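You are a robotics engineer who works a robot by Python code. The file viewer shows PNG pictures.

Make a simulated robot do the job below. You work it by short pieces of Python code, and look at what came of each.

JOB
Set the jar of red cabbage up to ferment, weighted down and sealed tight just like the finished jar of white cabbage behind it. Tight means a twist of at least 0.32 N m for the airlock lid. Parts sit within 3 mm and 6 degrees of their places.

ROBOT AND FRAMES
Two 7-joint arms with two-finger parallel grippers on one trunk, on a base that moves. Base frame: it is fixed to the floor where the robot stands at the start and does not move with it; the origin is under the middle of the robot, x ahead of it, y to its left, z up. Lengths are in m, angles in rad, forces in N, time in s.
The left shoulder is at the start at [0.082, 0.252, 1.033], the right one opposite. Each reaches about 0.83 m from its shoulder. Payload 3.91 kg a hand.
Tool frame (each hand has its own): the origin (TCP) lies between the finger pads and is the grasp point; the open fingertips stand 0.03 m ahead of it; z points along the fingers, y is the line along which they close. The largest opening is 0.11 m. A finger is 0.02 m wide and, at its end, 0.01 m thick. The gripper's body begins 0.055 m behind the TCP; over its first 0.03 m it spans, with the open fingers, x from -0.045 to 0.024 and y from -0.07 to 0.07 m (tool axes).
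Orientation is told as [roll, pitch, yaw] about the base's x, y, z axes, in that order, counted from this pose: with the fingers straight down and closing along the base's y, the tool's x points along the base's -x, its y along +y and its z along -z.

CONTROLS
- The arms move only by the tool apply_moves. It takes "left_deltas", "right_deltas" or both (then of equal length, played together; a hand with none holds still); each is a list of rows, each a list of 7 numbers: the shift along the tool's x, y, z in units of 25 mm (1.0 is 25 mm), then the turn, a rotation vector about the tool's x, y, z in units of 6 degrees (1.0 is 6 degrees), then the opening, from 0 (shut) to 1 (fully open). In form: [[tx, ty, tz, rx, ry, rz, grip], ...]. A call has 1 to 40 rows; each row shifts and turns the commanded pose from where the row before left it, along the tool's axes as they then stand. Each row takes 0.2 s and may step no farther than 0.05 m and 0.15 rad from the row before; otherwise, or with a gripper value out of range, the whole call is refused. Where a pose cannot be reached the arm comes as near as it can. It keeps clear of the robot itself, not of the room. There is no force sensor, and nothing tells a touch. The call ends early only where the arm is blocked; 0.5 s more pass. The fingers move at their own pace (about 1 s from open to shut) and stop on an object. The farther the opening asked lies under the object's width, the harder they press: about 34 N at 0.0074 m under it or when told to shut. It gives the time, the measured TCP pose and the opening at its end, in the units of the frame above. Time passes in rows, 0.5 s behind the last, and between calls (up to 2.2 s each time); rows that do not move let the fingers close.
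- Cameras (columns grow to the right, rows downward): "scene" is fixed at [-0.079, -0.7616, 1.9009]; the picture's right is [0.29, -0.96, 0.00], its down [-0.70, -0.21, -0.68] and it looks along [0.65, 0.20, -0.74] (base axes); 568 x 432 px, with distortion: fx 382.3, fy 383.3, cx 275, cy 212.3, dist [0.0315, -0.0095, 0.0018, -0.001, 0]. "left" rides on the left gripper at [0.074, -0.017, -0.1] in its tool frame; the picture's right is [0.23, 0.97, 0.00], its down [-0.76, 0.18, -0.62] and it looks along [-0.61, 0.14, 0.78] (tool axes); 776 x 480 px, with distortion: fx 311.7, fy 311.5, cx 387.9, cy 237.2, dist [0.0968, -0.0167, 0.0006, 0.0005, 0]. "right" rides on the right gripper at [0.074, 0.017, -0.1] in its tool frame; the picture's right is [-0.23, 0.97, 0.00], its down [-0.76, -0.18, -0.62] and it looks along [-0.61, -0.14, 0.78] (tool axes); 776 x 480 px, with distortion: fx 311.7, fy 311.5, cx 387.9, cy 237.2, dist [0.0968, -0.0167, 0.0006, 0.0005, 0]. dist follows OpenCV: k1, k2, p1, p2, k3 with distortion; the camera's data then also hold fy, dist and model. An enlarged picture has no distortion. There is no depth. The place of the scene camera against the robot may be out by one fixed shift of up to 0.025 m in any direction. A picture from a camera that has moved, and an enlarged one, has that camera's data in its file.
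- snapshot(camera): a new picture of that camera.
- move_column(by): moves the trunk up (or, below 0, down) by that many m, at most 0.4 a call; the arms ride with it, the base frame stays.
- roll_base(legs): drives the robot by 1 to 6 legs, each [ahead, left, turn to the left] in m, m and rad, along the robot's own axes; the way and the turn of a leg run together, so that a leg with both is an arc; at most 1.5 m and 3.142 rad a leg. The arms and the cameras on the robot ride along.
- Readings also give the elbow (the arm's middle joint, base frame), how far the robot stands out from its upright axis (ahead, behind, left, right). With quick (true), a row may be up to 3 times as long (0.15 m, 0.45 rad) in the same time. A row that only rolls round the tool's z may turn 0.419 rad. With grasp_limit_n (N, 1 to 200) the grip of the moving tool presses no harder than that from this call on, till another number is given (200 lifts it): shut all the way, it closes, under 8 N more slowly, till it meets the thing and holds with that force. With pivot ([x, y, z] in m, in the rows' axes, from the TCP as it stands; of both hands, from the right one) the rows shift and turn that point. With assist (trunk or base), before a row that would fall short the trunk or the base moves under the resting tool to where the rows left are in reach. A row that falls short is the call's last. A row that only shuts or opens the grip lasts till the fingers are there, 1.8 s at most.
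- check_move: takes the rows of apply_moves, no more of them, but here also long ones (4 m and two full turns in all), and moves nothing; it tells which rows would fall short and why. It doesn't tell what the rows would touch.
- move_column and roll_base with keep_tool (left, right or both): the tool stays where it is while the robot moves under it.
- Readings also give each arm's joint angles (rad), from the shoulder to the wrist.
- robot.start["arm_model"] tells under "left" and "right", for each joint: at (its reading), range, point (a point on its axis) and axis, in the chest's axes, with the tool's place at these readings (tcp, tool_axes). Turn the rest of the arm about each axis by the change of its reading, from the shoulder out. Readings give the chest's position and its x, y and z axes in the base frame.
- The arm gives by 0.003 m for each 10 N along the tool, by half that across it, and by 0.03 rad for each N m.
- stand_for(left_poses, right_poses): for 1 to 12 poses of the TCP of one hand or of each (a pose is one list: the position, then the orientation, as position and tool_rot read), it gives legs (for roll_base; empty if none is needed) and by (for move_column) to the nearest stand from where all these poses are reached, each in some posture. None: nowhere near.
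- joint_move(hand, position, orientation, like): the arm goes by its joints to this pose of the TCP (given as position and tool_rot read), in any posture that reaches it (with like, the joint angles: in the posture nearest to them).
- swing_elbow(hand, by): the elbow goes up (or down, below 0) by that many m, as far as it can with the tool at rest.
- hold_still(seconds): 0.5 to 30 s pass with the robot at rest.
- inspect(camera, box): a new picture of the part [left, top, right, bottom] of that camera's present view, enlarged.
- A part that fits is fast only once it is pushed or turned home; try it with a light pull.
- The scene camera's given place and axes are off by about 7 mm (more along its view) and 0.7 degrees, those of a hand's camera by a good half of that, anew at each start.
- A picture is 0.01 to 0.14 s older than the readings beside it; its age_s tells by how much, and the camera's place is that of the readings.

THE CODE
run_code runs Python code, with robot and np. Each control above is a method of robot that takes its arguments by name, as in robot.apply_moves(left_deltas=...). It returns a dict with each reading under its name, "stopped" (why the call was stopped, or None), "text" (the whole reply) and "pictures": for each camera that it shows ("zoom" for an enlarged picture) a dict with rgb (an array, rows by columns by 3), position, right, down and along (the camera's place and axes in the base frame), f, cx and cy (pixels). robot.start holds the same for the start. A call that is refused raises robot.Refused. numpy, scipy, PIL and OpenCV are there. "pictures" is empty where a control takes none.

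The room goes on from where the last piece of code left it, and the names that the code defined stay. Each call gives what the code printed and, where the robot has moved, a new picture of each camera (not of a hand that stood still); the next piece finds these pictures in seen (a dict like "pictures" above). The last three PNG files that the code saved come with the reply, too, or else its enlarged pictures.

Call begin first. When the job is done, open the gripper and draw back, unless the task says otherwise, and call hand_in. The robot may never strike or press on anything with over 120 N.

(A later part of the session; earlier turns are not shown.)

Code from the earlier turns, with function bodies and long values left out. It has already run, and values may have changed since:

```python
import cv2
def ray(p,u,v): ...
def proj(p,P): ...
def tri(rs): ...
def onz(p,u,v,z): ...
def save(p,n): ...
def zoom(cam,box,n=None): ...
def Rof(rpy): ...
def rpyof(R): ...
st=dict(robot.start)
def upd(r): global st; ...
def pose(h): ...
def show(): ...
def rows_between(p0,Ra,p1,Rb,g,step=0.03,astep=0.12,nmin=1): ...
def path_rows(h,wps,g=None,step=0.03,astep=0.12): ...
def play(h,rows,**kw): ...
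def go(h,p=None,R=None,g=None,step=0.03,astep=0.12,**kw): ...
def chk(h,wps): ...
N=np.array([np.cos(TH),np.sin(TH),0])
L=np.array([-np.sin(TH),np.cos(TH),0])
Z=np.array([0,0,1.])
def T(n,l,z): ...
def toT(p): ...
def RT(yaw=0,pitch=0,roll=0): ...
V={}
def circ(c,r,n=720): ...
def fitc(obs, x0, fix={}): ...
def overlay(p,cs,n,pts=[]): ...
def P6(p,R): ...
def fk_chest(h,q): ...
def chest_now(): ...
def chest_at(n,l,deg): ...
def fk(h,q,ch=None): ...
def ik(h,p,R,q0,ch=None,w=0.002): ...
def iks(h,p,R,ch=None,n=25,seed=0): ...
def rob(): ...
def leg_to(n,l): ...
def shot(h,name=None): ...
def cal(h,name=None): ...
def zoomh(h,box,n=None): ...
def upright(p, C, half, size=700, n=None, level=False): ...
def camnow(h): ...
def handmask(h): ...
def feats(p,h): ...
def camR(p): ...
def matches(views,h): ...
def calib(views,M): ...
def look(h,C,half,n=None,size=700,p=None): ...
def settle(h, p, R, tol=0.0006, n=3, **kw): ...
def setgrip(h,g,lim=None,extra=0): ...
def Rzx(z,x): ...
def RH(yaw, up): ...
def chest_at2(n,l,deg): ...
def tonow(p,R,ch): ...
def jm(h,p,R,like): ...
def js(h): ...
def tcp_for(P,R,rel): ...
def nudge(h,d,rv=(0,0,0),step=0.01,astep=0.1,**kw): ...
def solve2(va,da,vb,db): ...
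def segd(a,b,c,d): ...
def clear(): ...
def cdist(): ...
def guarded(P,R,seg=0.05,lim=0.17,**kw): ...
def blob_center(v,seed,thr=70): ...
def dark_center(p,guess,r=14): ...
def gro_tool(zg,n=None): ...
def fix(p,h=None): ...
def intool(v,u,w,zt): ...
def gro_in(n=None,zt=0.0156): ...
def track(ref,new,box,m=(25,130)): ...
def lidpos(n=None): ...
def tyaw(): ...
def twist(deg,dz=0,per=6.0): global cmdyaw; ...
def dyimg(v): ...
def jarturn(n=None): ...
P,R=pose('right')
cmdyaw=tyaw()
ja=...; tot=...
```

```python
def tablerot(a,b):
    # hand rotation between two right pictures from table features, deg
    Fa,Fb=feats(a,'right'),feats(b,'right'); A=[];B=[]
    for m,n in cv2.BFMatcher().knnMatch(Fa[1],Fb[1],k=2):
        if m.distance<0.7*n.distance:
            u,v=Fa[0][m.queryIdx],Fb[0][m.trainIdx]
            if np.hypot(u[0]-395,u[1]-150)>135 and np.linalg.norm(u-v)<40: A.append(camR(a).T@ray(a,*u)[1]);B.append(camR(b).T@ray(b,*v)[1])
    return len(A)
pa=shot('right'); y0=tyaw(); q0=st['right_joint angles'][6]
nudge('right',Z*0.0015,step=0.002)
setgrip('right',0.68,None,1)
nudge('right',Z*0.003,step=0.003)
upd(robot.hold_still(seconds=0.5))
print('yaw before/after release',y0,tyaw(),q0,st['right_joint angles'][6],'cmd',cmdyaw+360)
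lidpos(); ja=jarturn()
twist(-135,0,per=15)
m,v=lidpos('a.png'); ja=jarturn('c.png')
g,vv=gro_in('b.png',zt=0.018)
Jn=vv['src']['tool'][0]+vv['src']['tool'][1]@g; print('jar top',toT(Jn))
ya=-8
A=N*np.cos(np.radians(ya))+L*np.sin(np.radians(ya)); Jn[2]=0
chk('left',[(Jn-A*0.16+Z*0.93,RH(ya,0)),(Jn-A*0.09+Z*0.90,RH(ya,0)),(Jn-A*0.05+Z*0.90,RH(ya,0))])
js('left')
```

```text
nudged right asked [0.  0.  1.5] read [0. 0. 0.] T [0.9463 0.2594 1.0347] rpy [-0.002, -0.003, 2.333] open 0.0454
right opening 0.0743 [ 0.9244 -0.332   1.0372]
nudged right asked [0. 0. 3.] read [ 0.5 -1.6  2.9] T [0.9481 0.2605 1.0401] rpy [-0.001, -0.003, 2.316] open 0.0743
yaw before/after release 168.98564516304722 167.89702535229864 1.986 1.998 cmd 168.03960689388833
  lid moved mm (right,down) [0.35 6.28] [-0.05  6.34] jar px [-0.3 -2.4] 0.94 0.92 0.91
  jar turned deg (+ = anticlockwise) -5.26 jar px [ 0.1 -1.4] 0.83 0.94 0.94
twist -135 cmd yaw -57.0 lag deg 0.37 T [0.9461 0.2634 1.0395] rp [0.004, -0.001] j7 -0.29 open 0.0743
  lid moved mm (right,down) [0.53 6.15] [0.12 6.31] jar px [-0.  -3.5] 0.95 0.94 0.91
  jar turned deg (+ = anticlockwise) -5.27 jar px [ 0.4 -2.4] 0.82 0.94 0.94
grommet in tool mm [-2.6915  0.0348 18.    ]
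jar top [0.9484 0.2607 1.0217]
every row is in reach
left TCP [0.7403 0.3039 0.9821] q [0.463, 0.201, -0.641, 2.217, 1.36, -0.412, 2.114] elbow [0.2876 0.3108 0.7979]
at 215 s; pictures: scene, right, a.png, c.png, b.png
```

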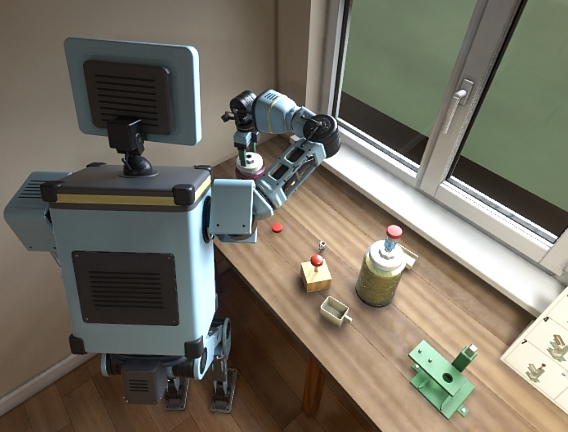

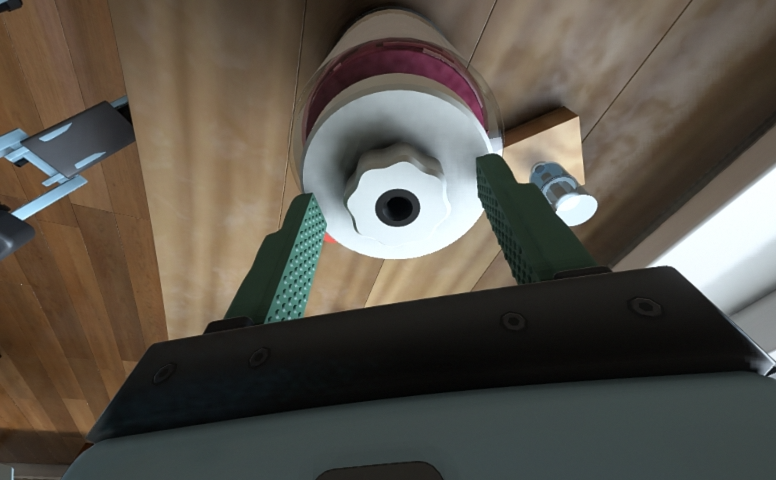

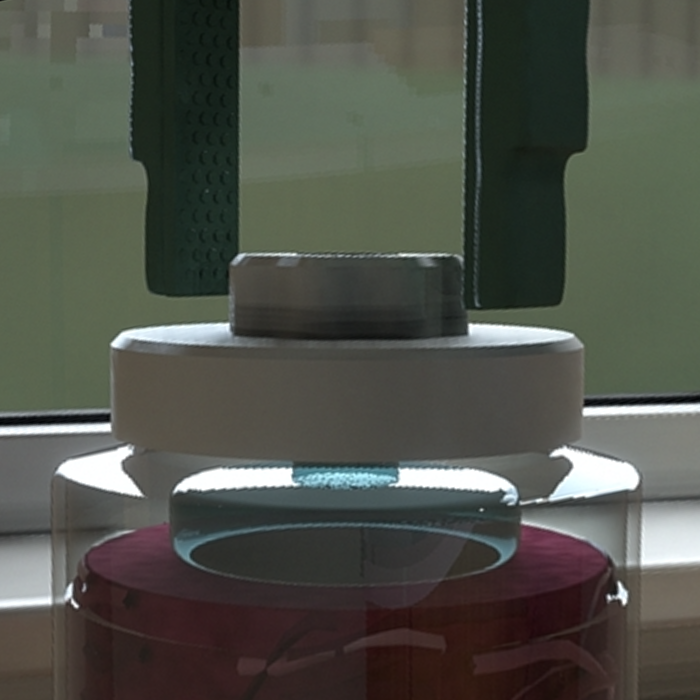

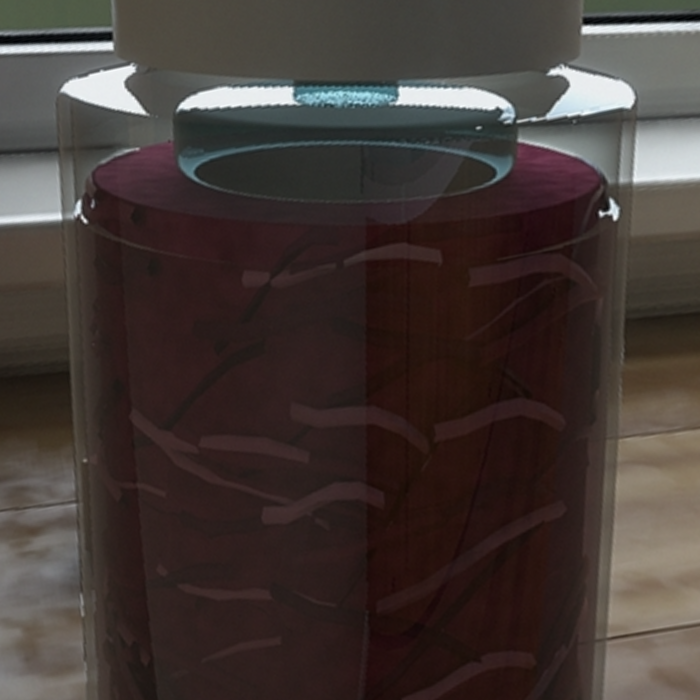

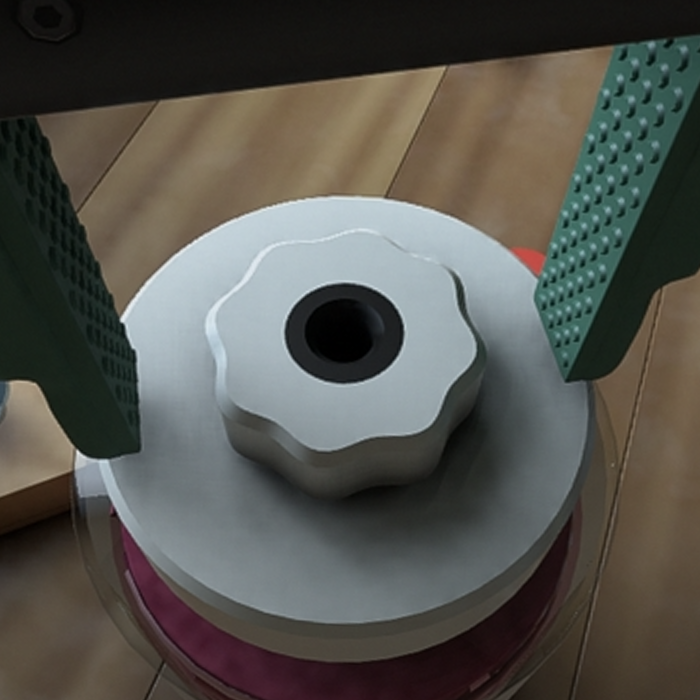

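```python
Jn=T(0.947,0.260,0)
go('left',Jn-A*0.17+Z*0.95,RH(ya,8),step=0.015); js('left')
go('left',Jn-A*0.13+Z*0.915,RH(ya,0),step=0.015); js('left')
upd(robot.hold_still(seconds=0.5))
V['hold1']=look('left',Jn+Z*0.90,0.09,'a.png'); js('right'); print(st['stands out'])
```

```text
left at [ 0.7997 -0.2165  0.9495] rpy [ 3.114  1.429 -0.774] open 0.11 err [-0.084   0.5507 -0.5   ] [-0.2461  0.0636  0.4184]
left TCP [0.7783 0.2841 0.9495] q [0.33, -0.058, -0.623, 2.178, 0.805, -0.574, 2.342] elbow [0.3239 0.2204 0.797 ]
left at [ 0.8288 -0.2444  0.9175] rpy [-0.894  1.568  1.485] open 0.11 err [-0.1427  0.0326  2.5   ] [ 0.1597 -0.013  -0.4933]
left TCP [0.8181 0.278  0.9175] q [0.415, -0.105, -0.661, 2.049, 0.625, -0.635, 2.485] elbow [0.3551 0.2326 0.8049]
right TCP [0.946  0.2633 1.0395] q [-0.548, 2.325, 1.18, 1.902, -1.222, 1.475, -0.284] elbow [ 1.0101 -0.0394  1.2466]
[0.535, 0.293, 0.312, 0.551]
at 218 s; pictures: scene, left, a.png
```

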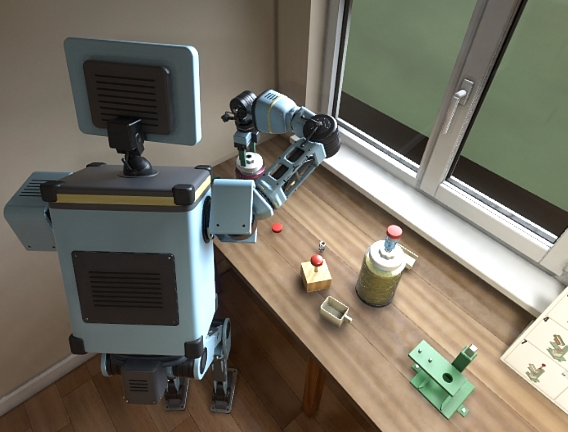

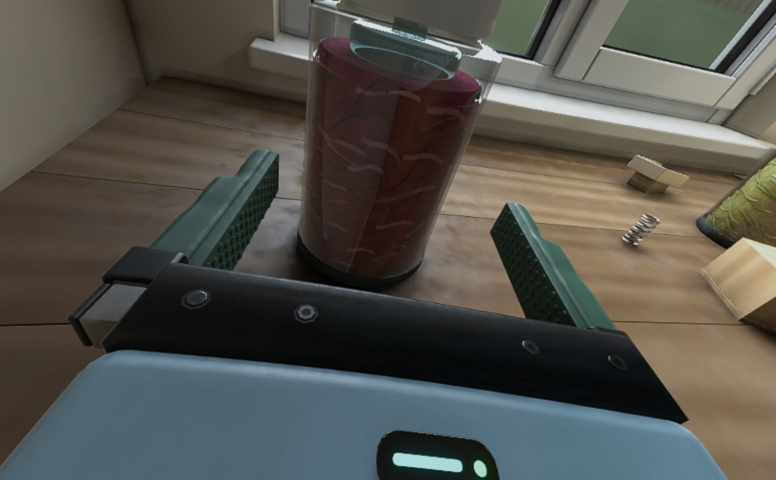

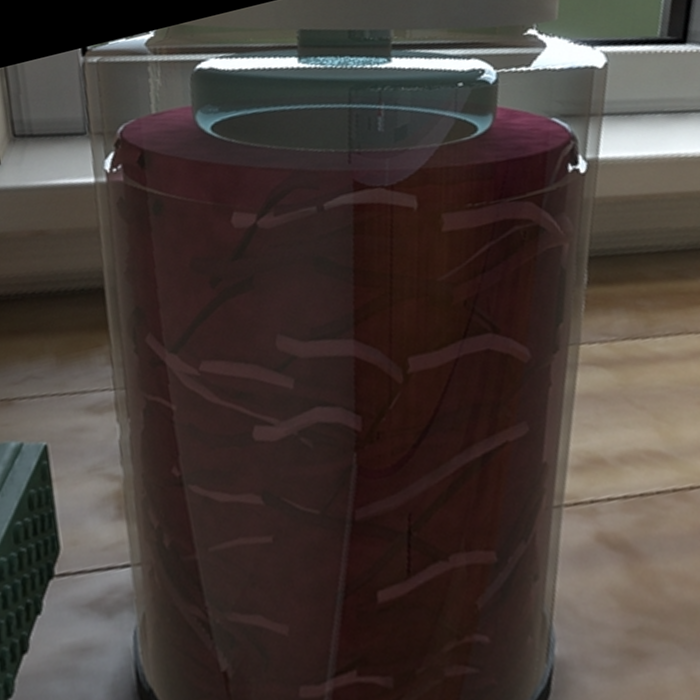

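```python
Bl=np.cross(Z,A)
Jl=Jn+Bl*0.001
go('left',Jl-A*0.068+Z*0.91,RH(ya,0),step=0.01); js('left')
upd(robot.hold_still(seconds=0.5))
V['hold2']=look('left',Jn+Z*0.90,0.10,'a.png')
V['hold2R']=look('right',Jn-A*0.03+Z*0.91,0.12,'b.png')
```

```text
left at [ 0.8747 -0.287   0.9082] rpy [-1.138  1.568  1.248] open 0.11 err [-0.1233 -0.8544 -1.8   ] [ 0.152  -0.0507 -0.0923]
left TCP [0.8802 0.2697 0.9082] q [0.576, -0.161, -0.74, 1.82, 0.545, -0.508, 2.599] elbow [0.4024 0.2595 0.8089]
at 221 s; pictures: scene, left, a.png, b.png
```

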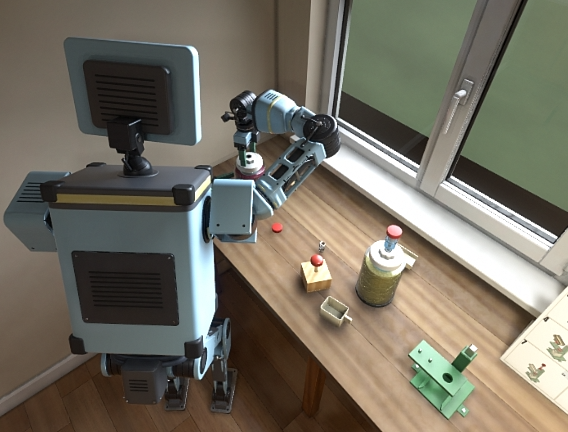

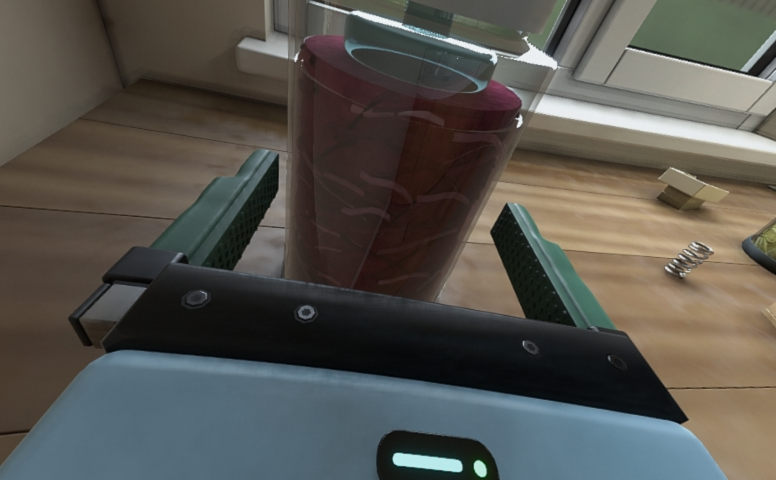

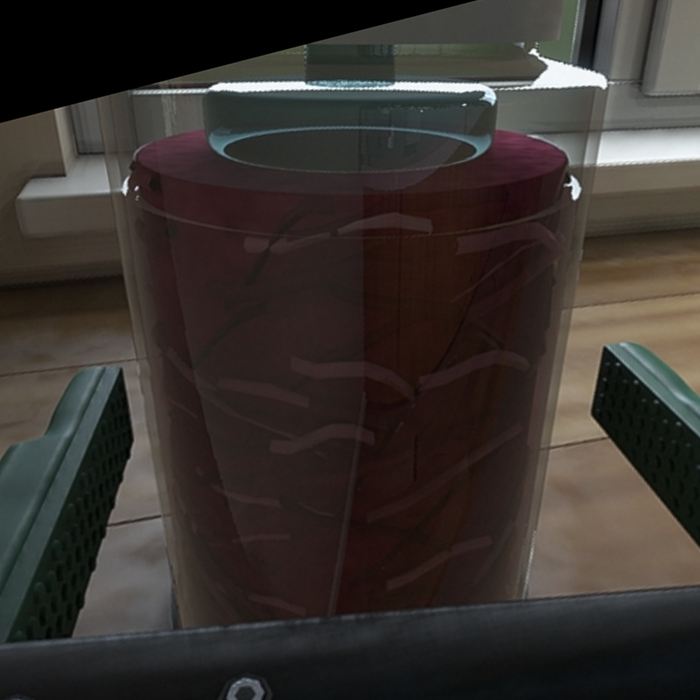

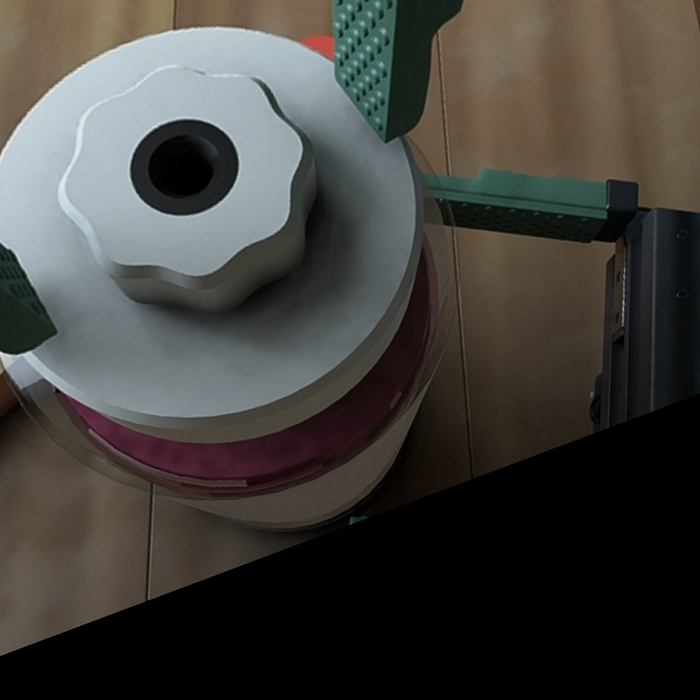

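```python
v=V['hold2'];P,R=v['src']['tool']
def axis_from_sil(v,pl,pr,r):
    o,a=ray(v,*pl);_,b=ray(v,*pr);a=a[:2]/np.linalg.norm(a[:2]);b=b[:2]/np.linalg.norm(b[:2])
    h=np.arccos(a@b)/2;m=(a+b)/np.linalg.norm(a+b);return np.r_[o[:2]+m*r/np.sin(h),0]
ax=axis_from_sil(v,(133,350),(570,350),0.0594);print(toT(ax),R.T@(ax+Z*P[2]-P))
for uv in [(122,368),(133,440),(604,348),(591,414)]: print(intool(v,*uv,0.03))
```

```text
[0.9491 0.2591 0.    ] [0.     0.001  0.0703]
[ 0.0092 -0.0533  0.03  ]
[-0.0093 -0.0535  0.03  ]
[0.0083 0.0555 0.03  ]
[-0.0097  0.0553  0.03  ]
at 221 s; pictures: none, as the robot has not moved
```

```python
g,vv=gro_in(zt=0.0195)
P,R=pose('right'); nudge('right',R@np.array([g[0]+0.0005,g[1]+0.0005,0.0035]),step=0.002)
g,vv=gro_in(zt=0.016)
setgrip('right',0.0,200,1)
g,vv=gro_in('b.png',zt=0.016)
nudge('left',A*0.015,step=0.003)
setgrip('left',0.0,18,1)
V['hold3']=look('left',Jn+Z*0.90,0.10,'a.png'); js('left'); js('right'); print(tyaw(),cmdyaw)
```

```text
grommet in tool mm [-3.8892  0.3352 19.5   ]
nudged right asked [ 0.7259 -3.4212 -3.4932] read [ 0.1 -6.3 -3.7] T [0.9495 0.2581 1.0361] rpy [0.002, 0.0, -1.607] open 0.0743
grommet in tool mm [ 0.9636 -0.0915 16.    ]
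right opening 0.0454 [ 0.9249 -0.3364  1.0362]
grommet in tool mm [ 1.191  -0.3806 16.    ]
nudged left asked [ 10.9345 -10.2682   0.    ] read [10.1 -9.5  0.6] T [0.8936 0.268  0.9088] rpy [-0.932, 1.567, 1.455] open 0.11
left opening 0.1075 [ 0.8848 -0.2956  0.9087]
left TCP [0.8934 0.2685 0.9087] q [0.634, -0.159, -0.773, 1.765, 0.522, -0.475, 2.665] elbow [0.4141 0.2736 0.813 ]
right TCP [0.9497 0.2583 1.0362] q [-0.552, 2.311, 1.169, 1.908, -1.23, 1.47, -0.293] elbow [ 1.0092 -0.043   1.2465]
-56.87431767752328 -56.96039310611167
at 225 s; pictures: scene, right, left, b.png, a.png
```

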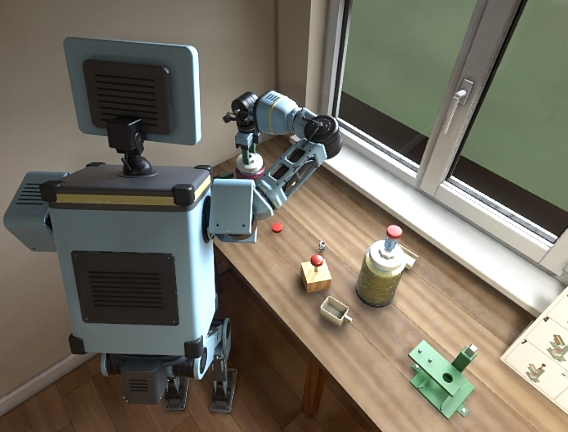

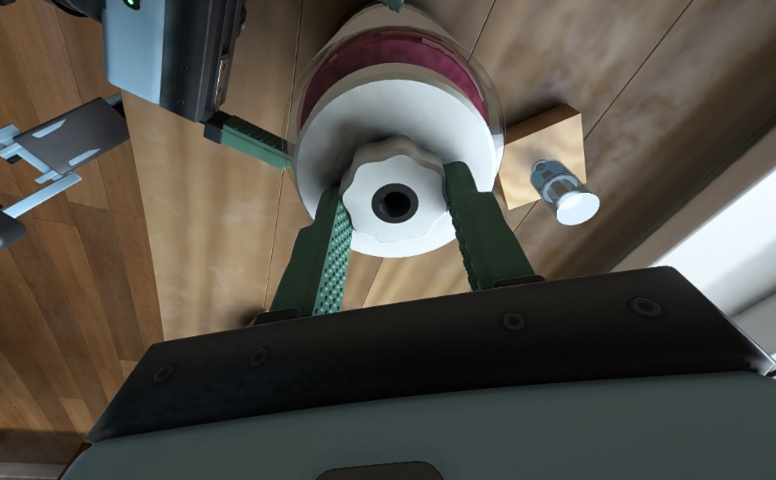

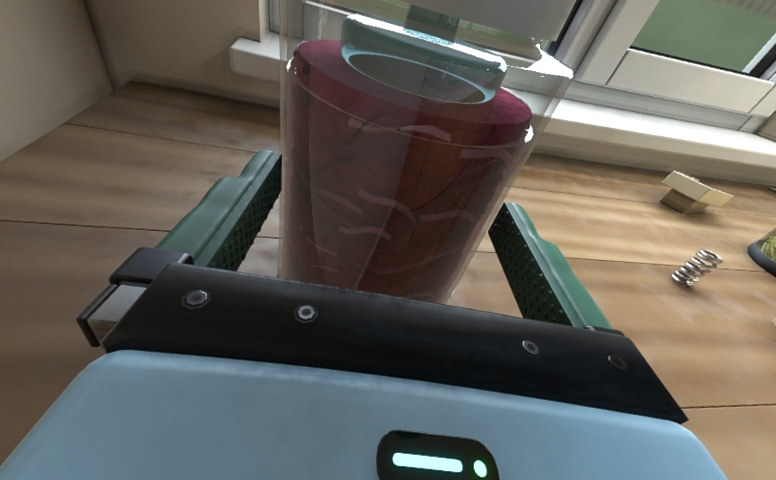

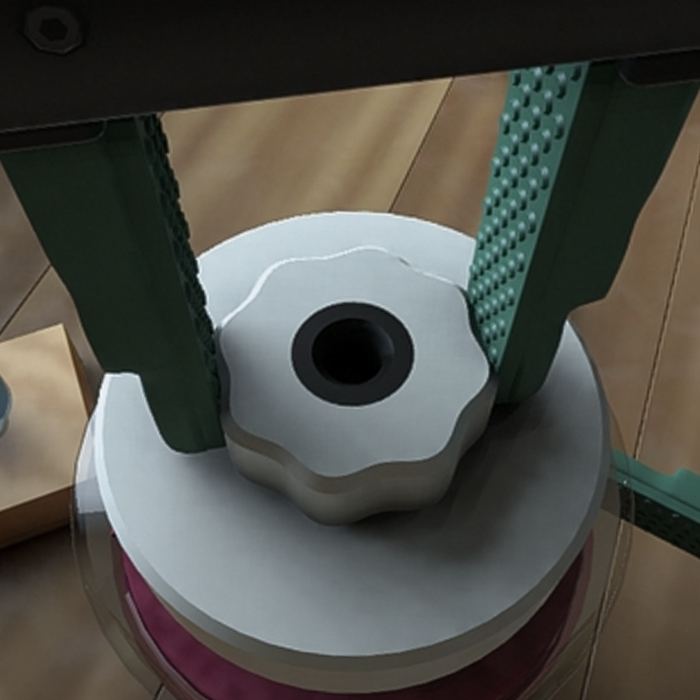

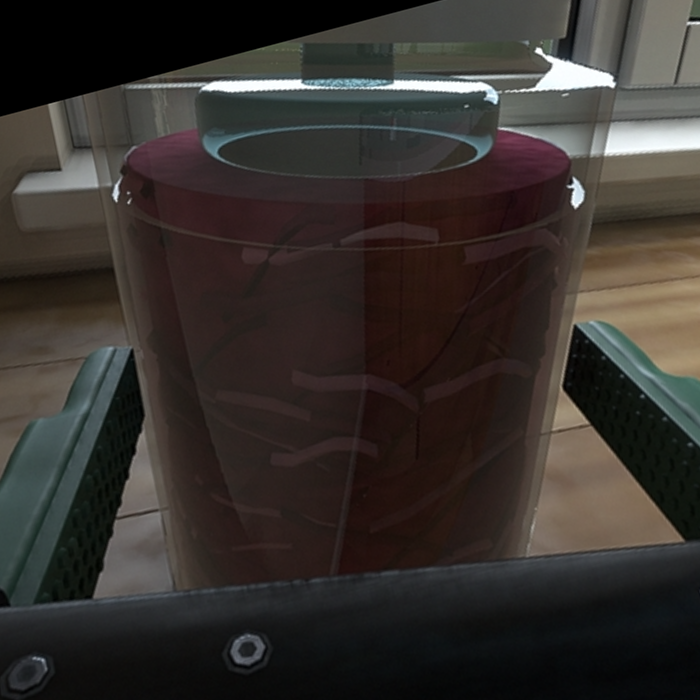

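```python
setgrip('left',0.0,25,1)
grel=np.array([0.0008,-0.0004,0.016])
refH=look('left',Jn+Z*0.90,0.10); refK=vv
def jarheld(n=None):
    w=look('left',Jn+Z*0.90,0.10,n)
    a,m1=track(dyimg(refH),dyimg(w),(265,365,425,475),(120,20)); b,m2=track(refH,w,(105,150,150,225),(25,25)); b2,m3=track(refH,w,(550,150,600,225),(25,25))
    bb=(b+b2)/2; s=(a-bb)[0]*0.10/350*0.68
    ang=np.degrees(np.arcsin(np.clip(s/0.054,-1,1)))
    print('  jar turned deg',round(ang,2),'jar px',bb.round(1),round(m1,2),round(m2,2),round(m3,2),'left open',st['left_opening']); return ang
cmdyaw=tyaw(); extra=0
for i in range(8):
    lag=twist(4,0.00004,per=1.0); extra+=4; ja=jarheld('a.png')
    if abs(ja)>3 or abs(lag)>2.2: break
print(extra); g,vv=gro_in('b.png',zt=0.016); js('right'); js('left')
```

```text
left opening 0.1075 [ 0.8848 -0.2956  0.9087]
twist 4 cmd yaw -60.9 lag deg 1.02 T [0.9496 0.2582 1.0361] rp [0.003, 0.001] j7 -0.243 open 0.0454
  jar turned deg -0.02 jar px [0.  0.2] 0.99 1.0 1.0 left open 0.1075
twist 4 cmd yaw -64.9 lag deg 2.5 T [0.9492 0.2585 1.0361] rp [0.002, -0.008] j7 -0.194 open 0.0458
  jar turned deg -0.01 jar px [-0.1 -0.1] 0.99 0.99 1.0 left open 0.1075
8
grommet in tool mm [-0.2635 -1.4048 16.    ]
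right TCP [0.9492 0.2585 1.0361] q [-0.546, 2.318, 1.173, 1.904, -1.225, 1.48, -0.194] elbow [ 1.0055 -0.0396  1.2482]
left TCP [0.8933 0.2686 0.9087] q [0.635, -0.159, -0.77, 1.77, 0.52, -0.482, 2.665] elbow [0.4145 0.2703 0.8094]
at 228 s; pictures: scene, right, a.png, b.png
```

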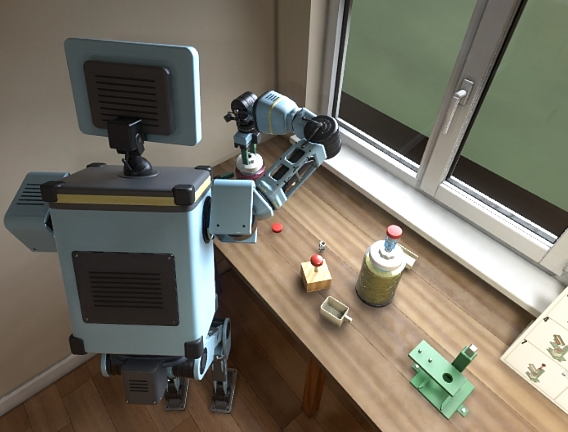

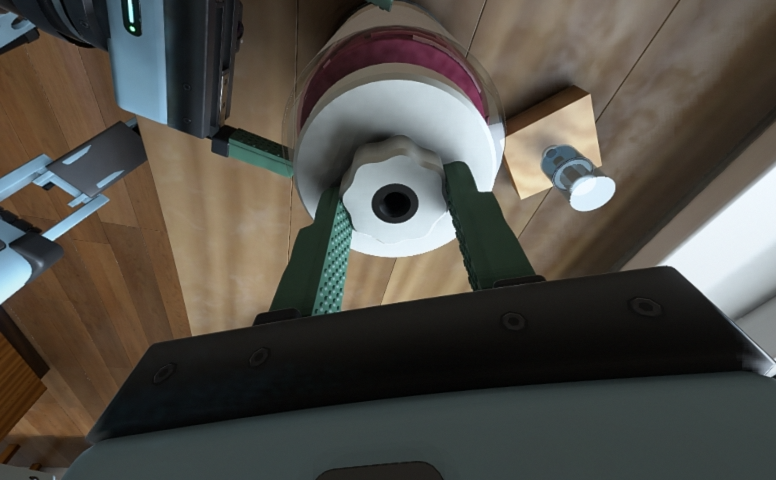

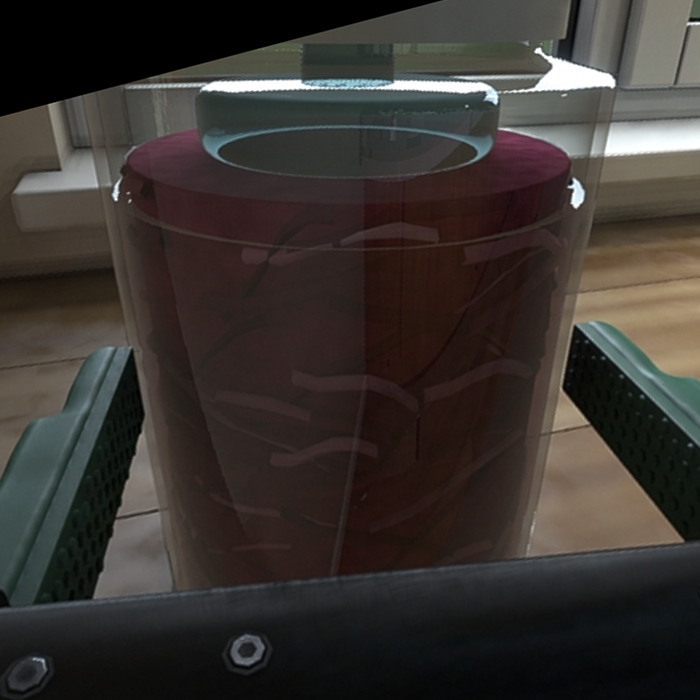

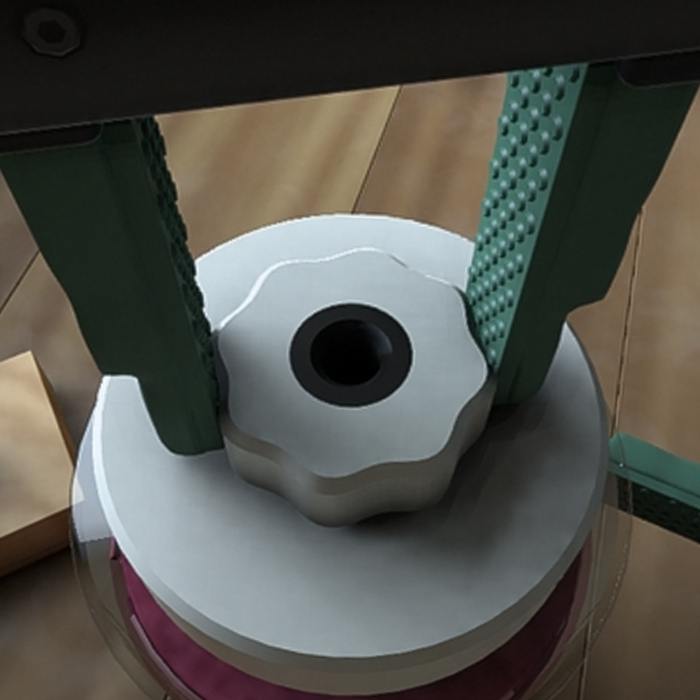

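```python
twist(-1.5,0,per=1.0)
setgrip('right',0.68,None,1); print('yaw after release',tyaw(),cmdyaw)
nudge('right',Z*0.05,step=0.01)
setgrip('left',1.0,None,1)
nudge('left',-A*0.05,step=0.008)
go('left',Jn-A*0.16+Z*0.95,RH(ya,8),step=0.015); js('left')
go('left',T(0.755,0.30,1.0),RH(-15,20),step=0.015); js('left')
upd(robot.hold_still(seconds=0.5))
V['afterL']=look('left',Jn+Z*1.0,0.07,'a.png')
```

```text
twist -1.5 cmd yaw -63.4 lag deg 0.83 T [0.9492 0.2585 1.0361] rp [0.001, -0.009] j7 -0.194 open 0.0457
right opening 0.0751 [ 0.9266 -0.3327  1.0368]
yaw after release -63.40603654201468 -63.37431767752328
nudged right asked [ 0.  0. 50.] read [-1.5 -1.6 48.6] T [0.9486 0.2601 1.0854] rpy [0.005, 0.005, -1.722] open 0.0751
left opening 0.11 [ 0.8852 -0.2977  0.9085]
nudged left asked [-36.4484  34.2274  -0.    ] read [-36.2  36.1  -0.8] T [0.8446 0.2756 0.9077] rpy [-0.33, 1.569, 2.061] open 0.11
left at [ 0.8071 -0.2248  0.9513] rpy [ 3.14   1.434 -0.752] open 0.11 err [ 0.0264 -0.9038  1.3   ] [0.1017 0.1269 0.204 ]
left TCP [0.7891 0.2815 0.9513] q [0.45, 0.042, -0.73, 2.145, 0.635, -0.464, 2.611] elbow [0.3249 0.2698 0.7971]
left at [ 0.7911 -0.1894  0.9985] rpy [-3.137  1.221 -0.875] open 0.11 err [ 1.2259  0.6629 -1.5   ] [ 0.0256 -0.096  -0.181 ]
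left TCP [0.7556 0.3012 0.9985] q [0.688, 0.339, -0.864, 2.192, 1.038, -0.136, 2.562] elbow [0.2976 0.3863 0.8223]
at 236 s; pictures: scene, right, left, a.png
```

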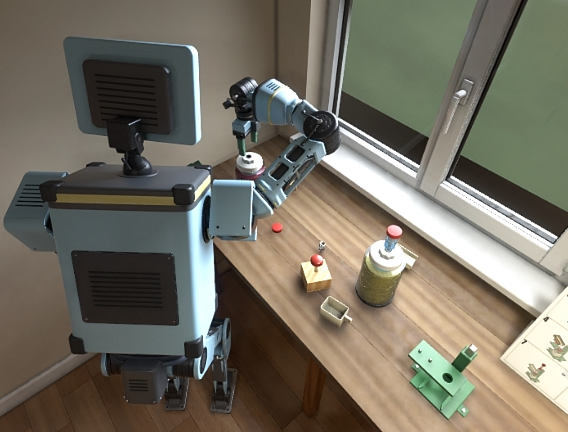

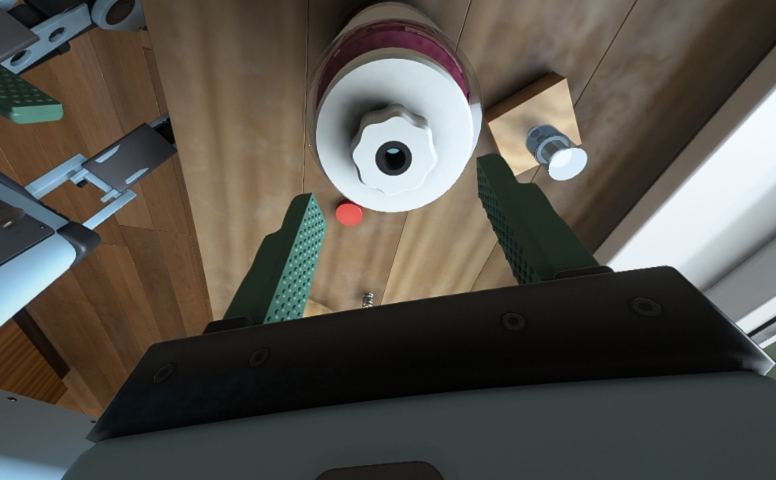

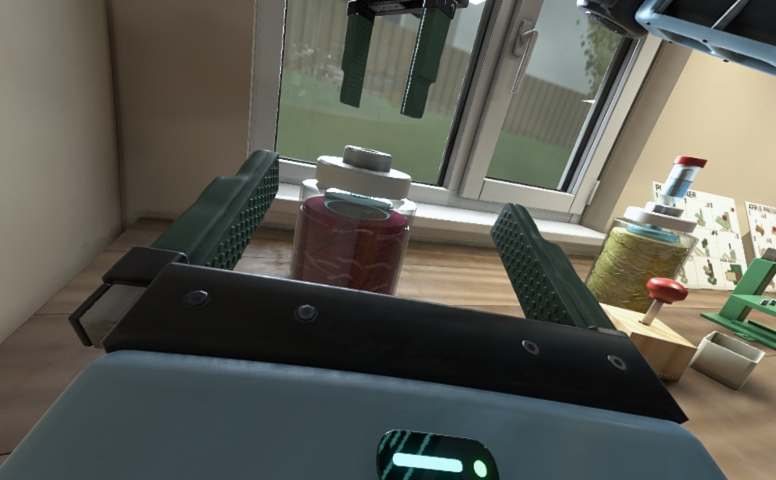

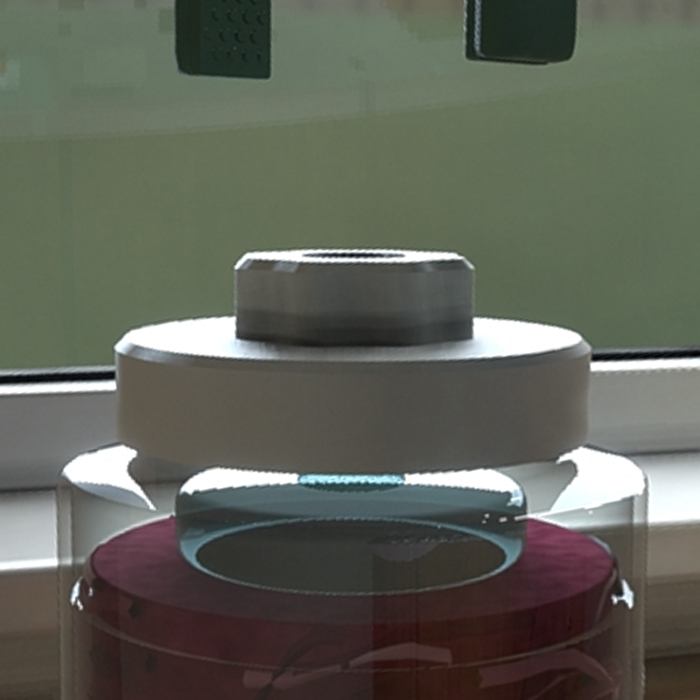

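```python
AI=T(1.128,0.247,0)
cal('right')
V['air2']=look('right',AI+Z*0.87,0.07,'a.png')
go('right',T(1.0,0.25,1.10),RT(0,0),g=0.55)
go('right',T(1.10,0.245,1.04),RT(60,0)); js('right'); cal('right')
V['air3']=look('right',AI+Z*0.87,0.06,'b.png')
```

```text
right at [ 0.9604 -0.3706  1.1013] rpy [-0.003  0.004 -0.613] open 0.061 err [-0.853   1.5461  1.3   ] [-0.0085  0.2864  0.078 ]
right at [ 1.0406 -0.4365  1.0397] rpy [-0.004  0.004  0.437] open 0.061 err [ 0.5147 -2.625  -0.3   ] [-0.3044  0.1113  0.2387]
right TCP [1.1019 0.2432 1.0397] q [-0.731, 2.241, 1.319, 1.456, -1.356, 1.637, -2.791] elbow [ 1.0237 -0.0538  1.2024]
at 242 s; pictures: scene, right, a.png, b.png
```

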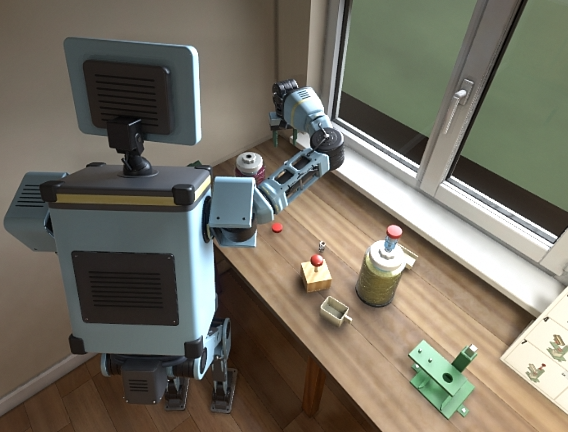

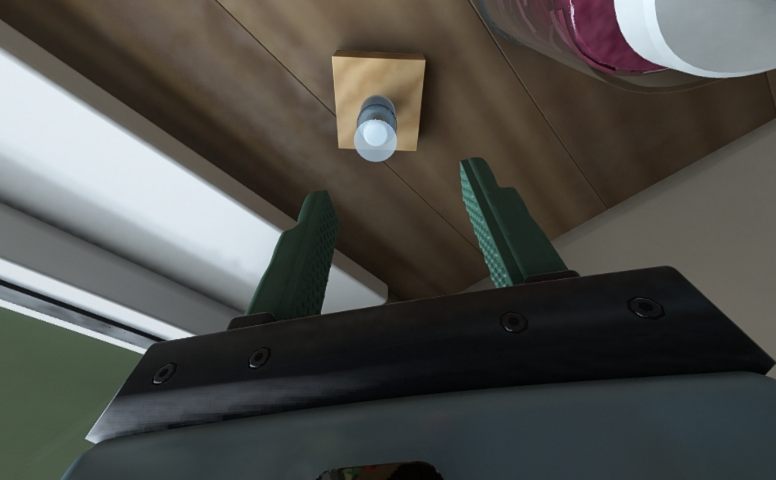

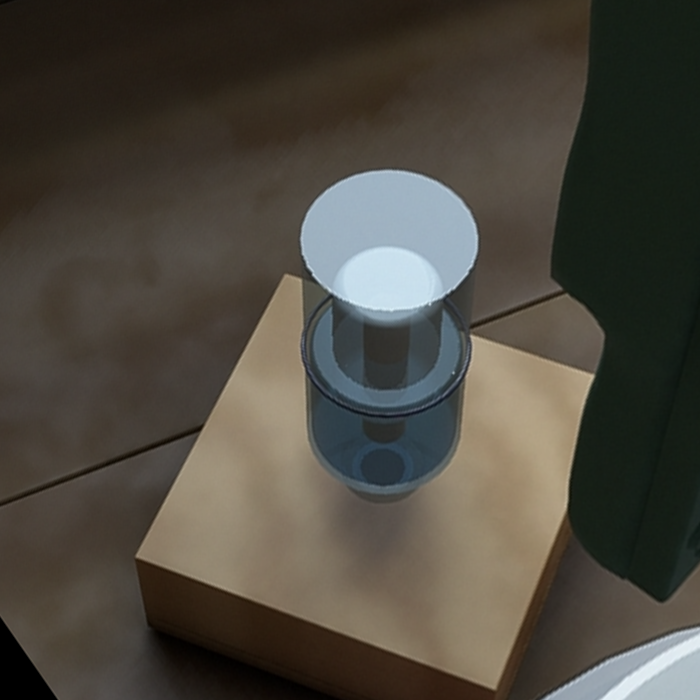

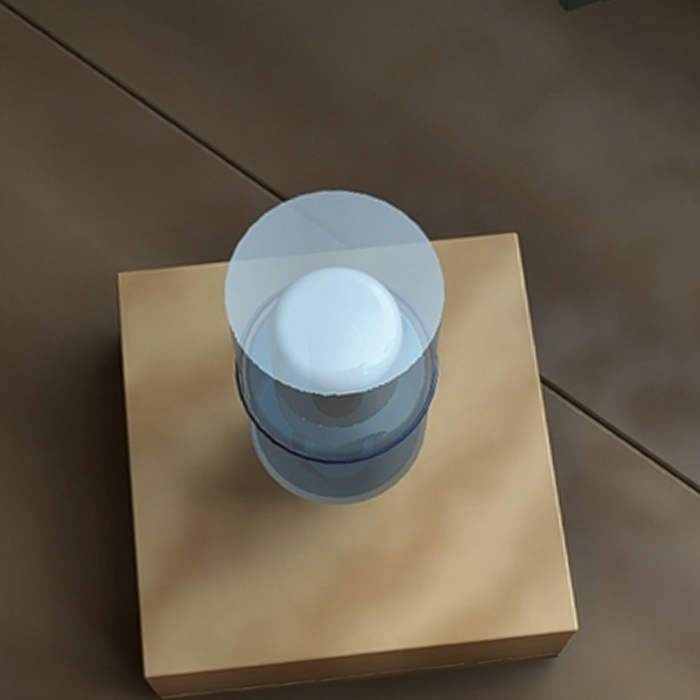

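```python
Xt,e=tri([ray(V['air1'],365,204),ray(V['air2'],390,240),ray(V['air3'],334.5,292.5)]);print('top',toT(Xt),e)
Xr,e=tri([ray(V['air1'],365,343),ray(V['air2'],387,347),ray(V['air3'],337,368)]);print('ring',toT(Xr),e)
Xs,e=tri([ray(V['air1'],363,497),ray(V['air2'],383,466)]);print('shoulder',toT(Xs),e)
Xq,e=tri([ray(V['air1'],527,300),ray(V['air2'],287,273),ray(V['air3'],517,233)]);print('block corner',toT(Xq),e)
Xq,e=tri([ray(V['air1'],118,361),ray(V['air2'],136,557),ray(V['air3'],118,272)]);print('block corner',toT(Xq),e)
for k,w in [('air1',206),('air2',178),('air3',220)]: print(w/V[k]['f']*np.linalg.norm(Xt-V[k]['position']))
# reference heights from wjA
def zat(v,u,w,C):
    o,d=ray(v,u,w); t=((np.array(C)-o)[:2]@d[:2])/(d[:2]@d[:2]); return (o+d*t)[2]
Cw=np.array([0.6428,-0.856,0])
for nme,uv in dict(captop=(333,19),capbot=(333,69),ring=(334,173),cone_top=(334,287),grommet=(334,351),lidtop=(334,420)).items(): print(nme,round(zat(V['wjA'],*uv,Cw),4))
dd=np.linalg.norm(Cw+Z*1.09-V['wjA']['position']);print('cap dia',163/V['wjA']['f']*dd,'tube',130/V['wjA']['f']*dd)
```

```text
top [1.1199 0.2437 0.9158] [0.0004, 0.0014, 0.0011]
ring [1.1201 0.2436 0.8813] [0.0002, 0.0013, 0.0011]
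shoulder [1.1189 0.2434 0.8376] [0.0006, 0.0006]
block corner [1.1758 0.2436 0.8365] [0.0003, 0.0014, 0.0012]
block corner [1.1201 0.2994 0.8362] [0.0002, 0.0014, 0.0013]
0.03196113414425719
0.03184777606940495
0.03173256124322267
captop 1.1033
capbot 1.0916
ring 1.0666
cone_top 1.038
grommet 1.0214
lidtop 1.003
cap dia 0.03988226718031875 tube 0.03180794314994747
at 242 s; pictures: none, as the robot has not moved
```

```python
AI=T(1.120,0.2437,0); Ra=RT(60,0)
go('right',AI+Z*0.965,Ra,g=0.5,step=0.015); js('right')
upd(robot.hold_still(seconds=0.5))
V['air4']=look('right',AI+Z*0.90,0.05,'a.png')
```

```text
right at [ 1.0561 -0.4444  0.9637] rpy [-0.003 -0.002  0.428] open 0.0547 err [ 0.4212  2.066  -1.3   ] [-0.1084 -0.1759 -0.2776]
right TCP [1.1192 0.2456 0.9637] q [-0.852, 2.236, 1.272, 1.435, -1.414, 1.485, -2.815] elbow [ 1.0283 -0.053   1.174 ]
at 244 s; pictures: scene, right, a.png
```

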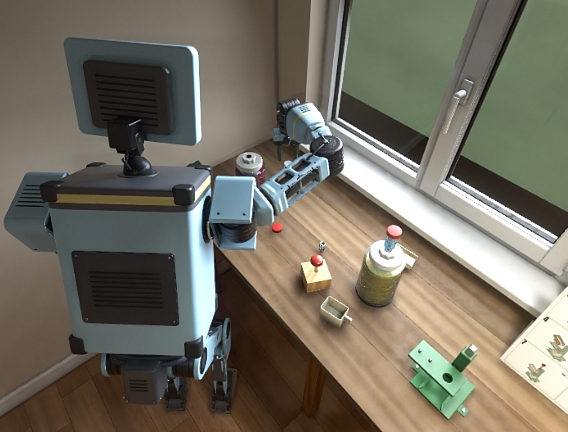

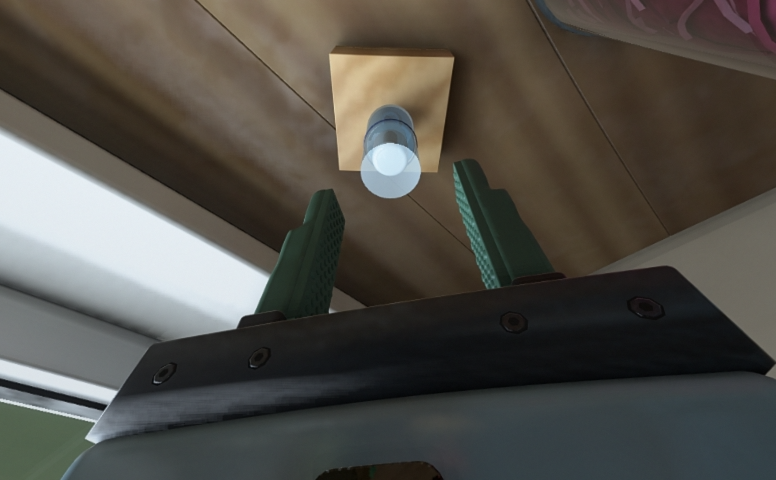

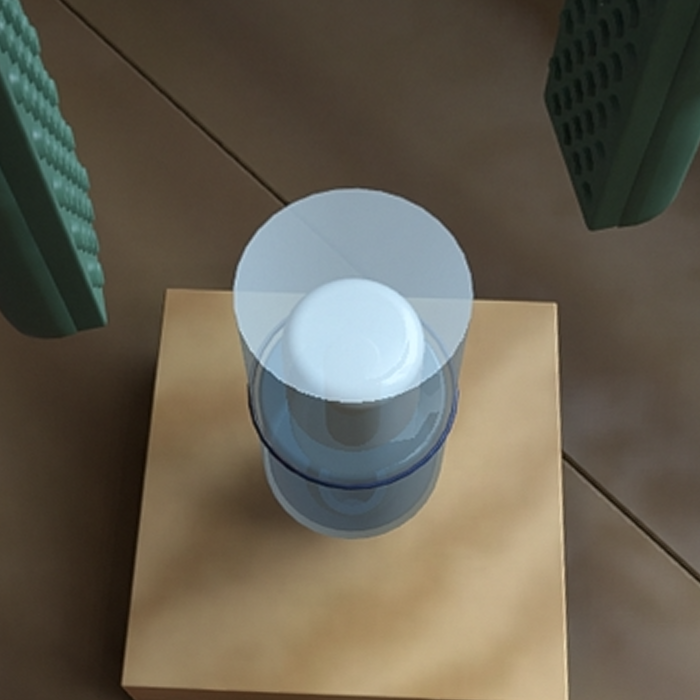

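```python
def disc_tool(v,u,w,width,dia):
    o,d=ray(v,u,w); dist=v['f']*dia/width/(d@v['along']); X=o+d*dist; P,R=v['src']['tool']; return R.T@(X-P),X
t,X=disc_tool(V['air4'],353.5,295,240,0.0318); print(t,toT(X))
P,R=pose('right'); t2=intool(V['air4'],353.5,295,V['air4']['src']['tool'][0][2]-0.9158); print(t2)
nudge('right',R@np.array([(t[0]+t2[0])/2+0.0005,(t[1]+t2[1])/2+0.0004,0])*[1,1,0])
nudge('right',-Z*0.057,step=0.008); js('right')
upd(robot.hold_still(seconds=0.5))
V['air5']=look('right',AI+Z*0.90,0.05,'a.png')
```

```text
[ 0.0005 -0.0024  0.0491] [1.1212 0.2443 0.915 ]
[ 0.0009 -0.0023  0.0483]
nudged right asked [-0.2935 -2.2569  0.    ] read [ 0.  -2.3  1.3] T [1.1203 0.2438 0.9654] rpy [-0.003, -0.004, 0.428] open 0.0547
nudged right asked [ -0.  -0. -57.] read [  1.    1.2 -57. ] T [1.1205 0.2453 0.9084] rpy [-0.003, -0.002, 0.428] open 0.0547
right TCP [1.1205 0.2453 0.9084] q [-0.918, 2.248, 1.196, 1.422, -1.428, 1.353, -2.82] elbow [ 1.0264 -0.044   1.1602]
at 247 s; pictures: scene, right, a.png
```

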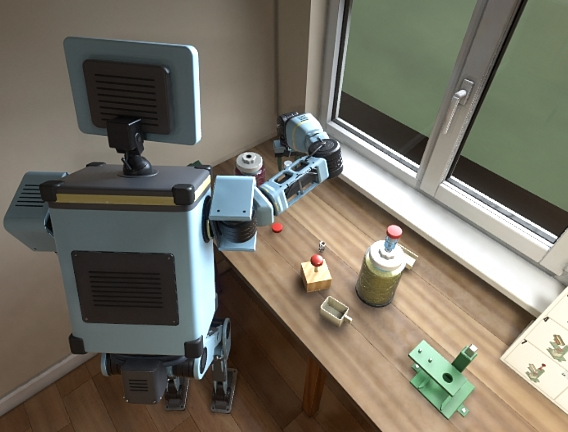

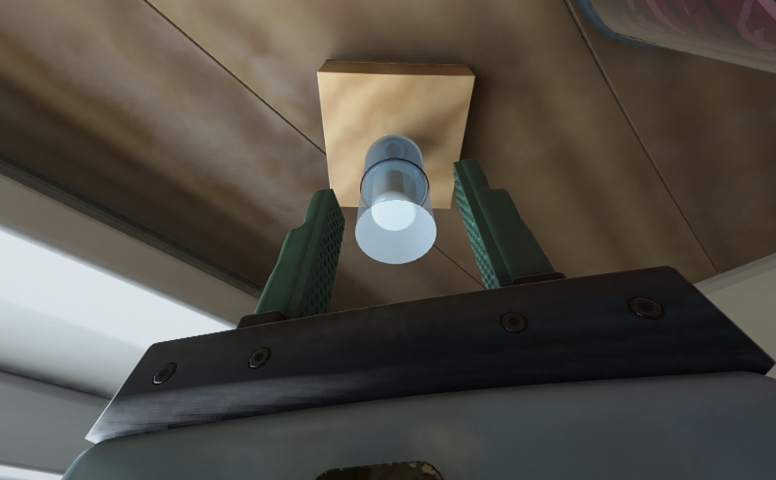

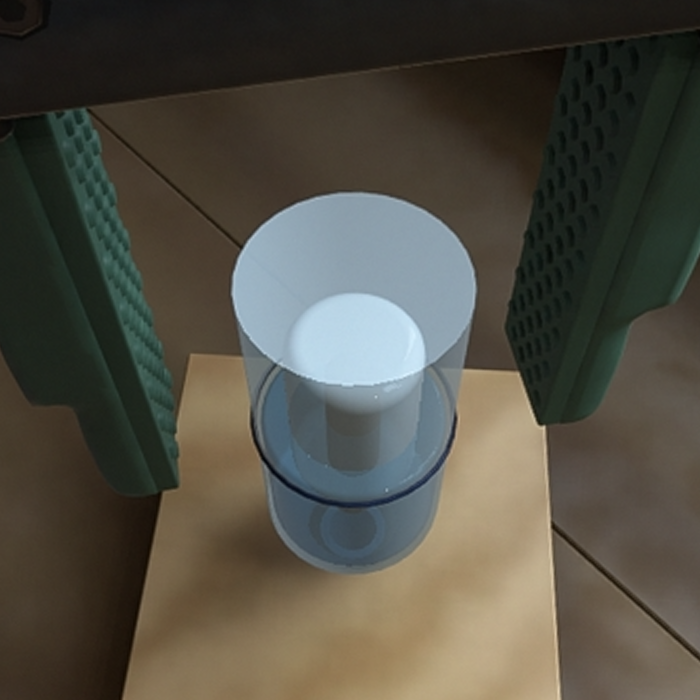

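```python
t,X=disc_tool(V['air5'],354,288,245,0.0318); print(t,toT(X))
setgrip('right',0.0,28,1)
V['air6']=look('right',AI+Z*0.90,0.05,'a.png')
nudge('right',Z*0.02,step=0.003)
V['air7']=look('right',AI+Z*0.90,0.06,'b.png')
```

```text
[ 0.0012 -0.0005 -0.0052] [1.1203 0.2432 0.9147]
right opening 0.0306 [ 1.0568 -0.4455  0.9088]
nudged right asked [ 0.  0. 20.] read [ 0.  -1.9 19.3] T [1.1215 0.2436 0.9281] rpy [-0.003, -0.004, 0.428] open 0.0306
at 250 s; pictures: scene, right, a.png, b.png
```

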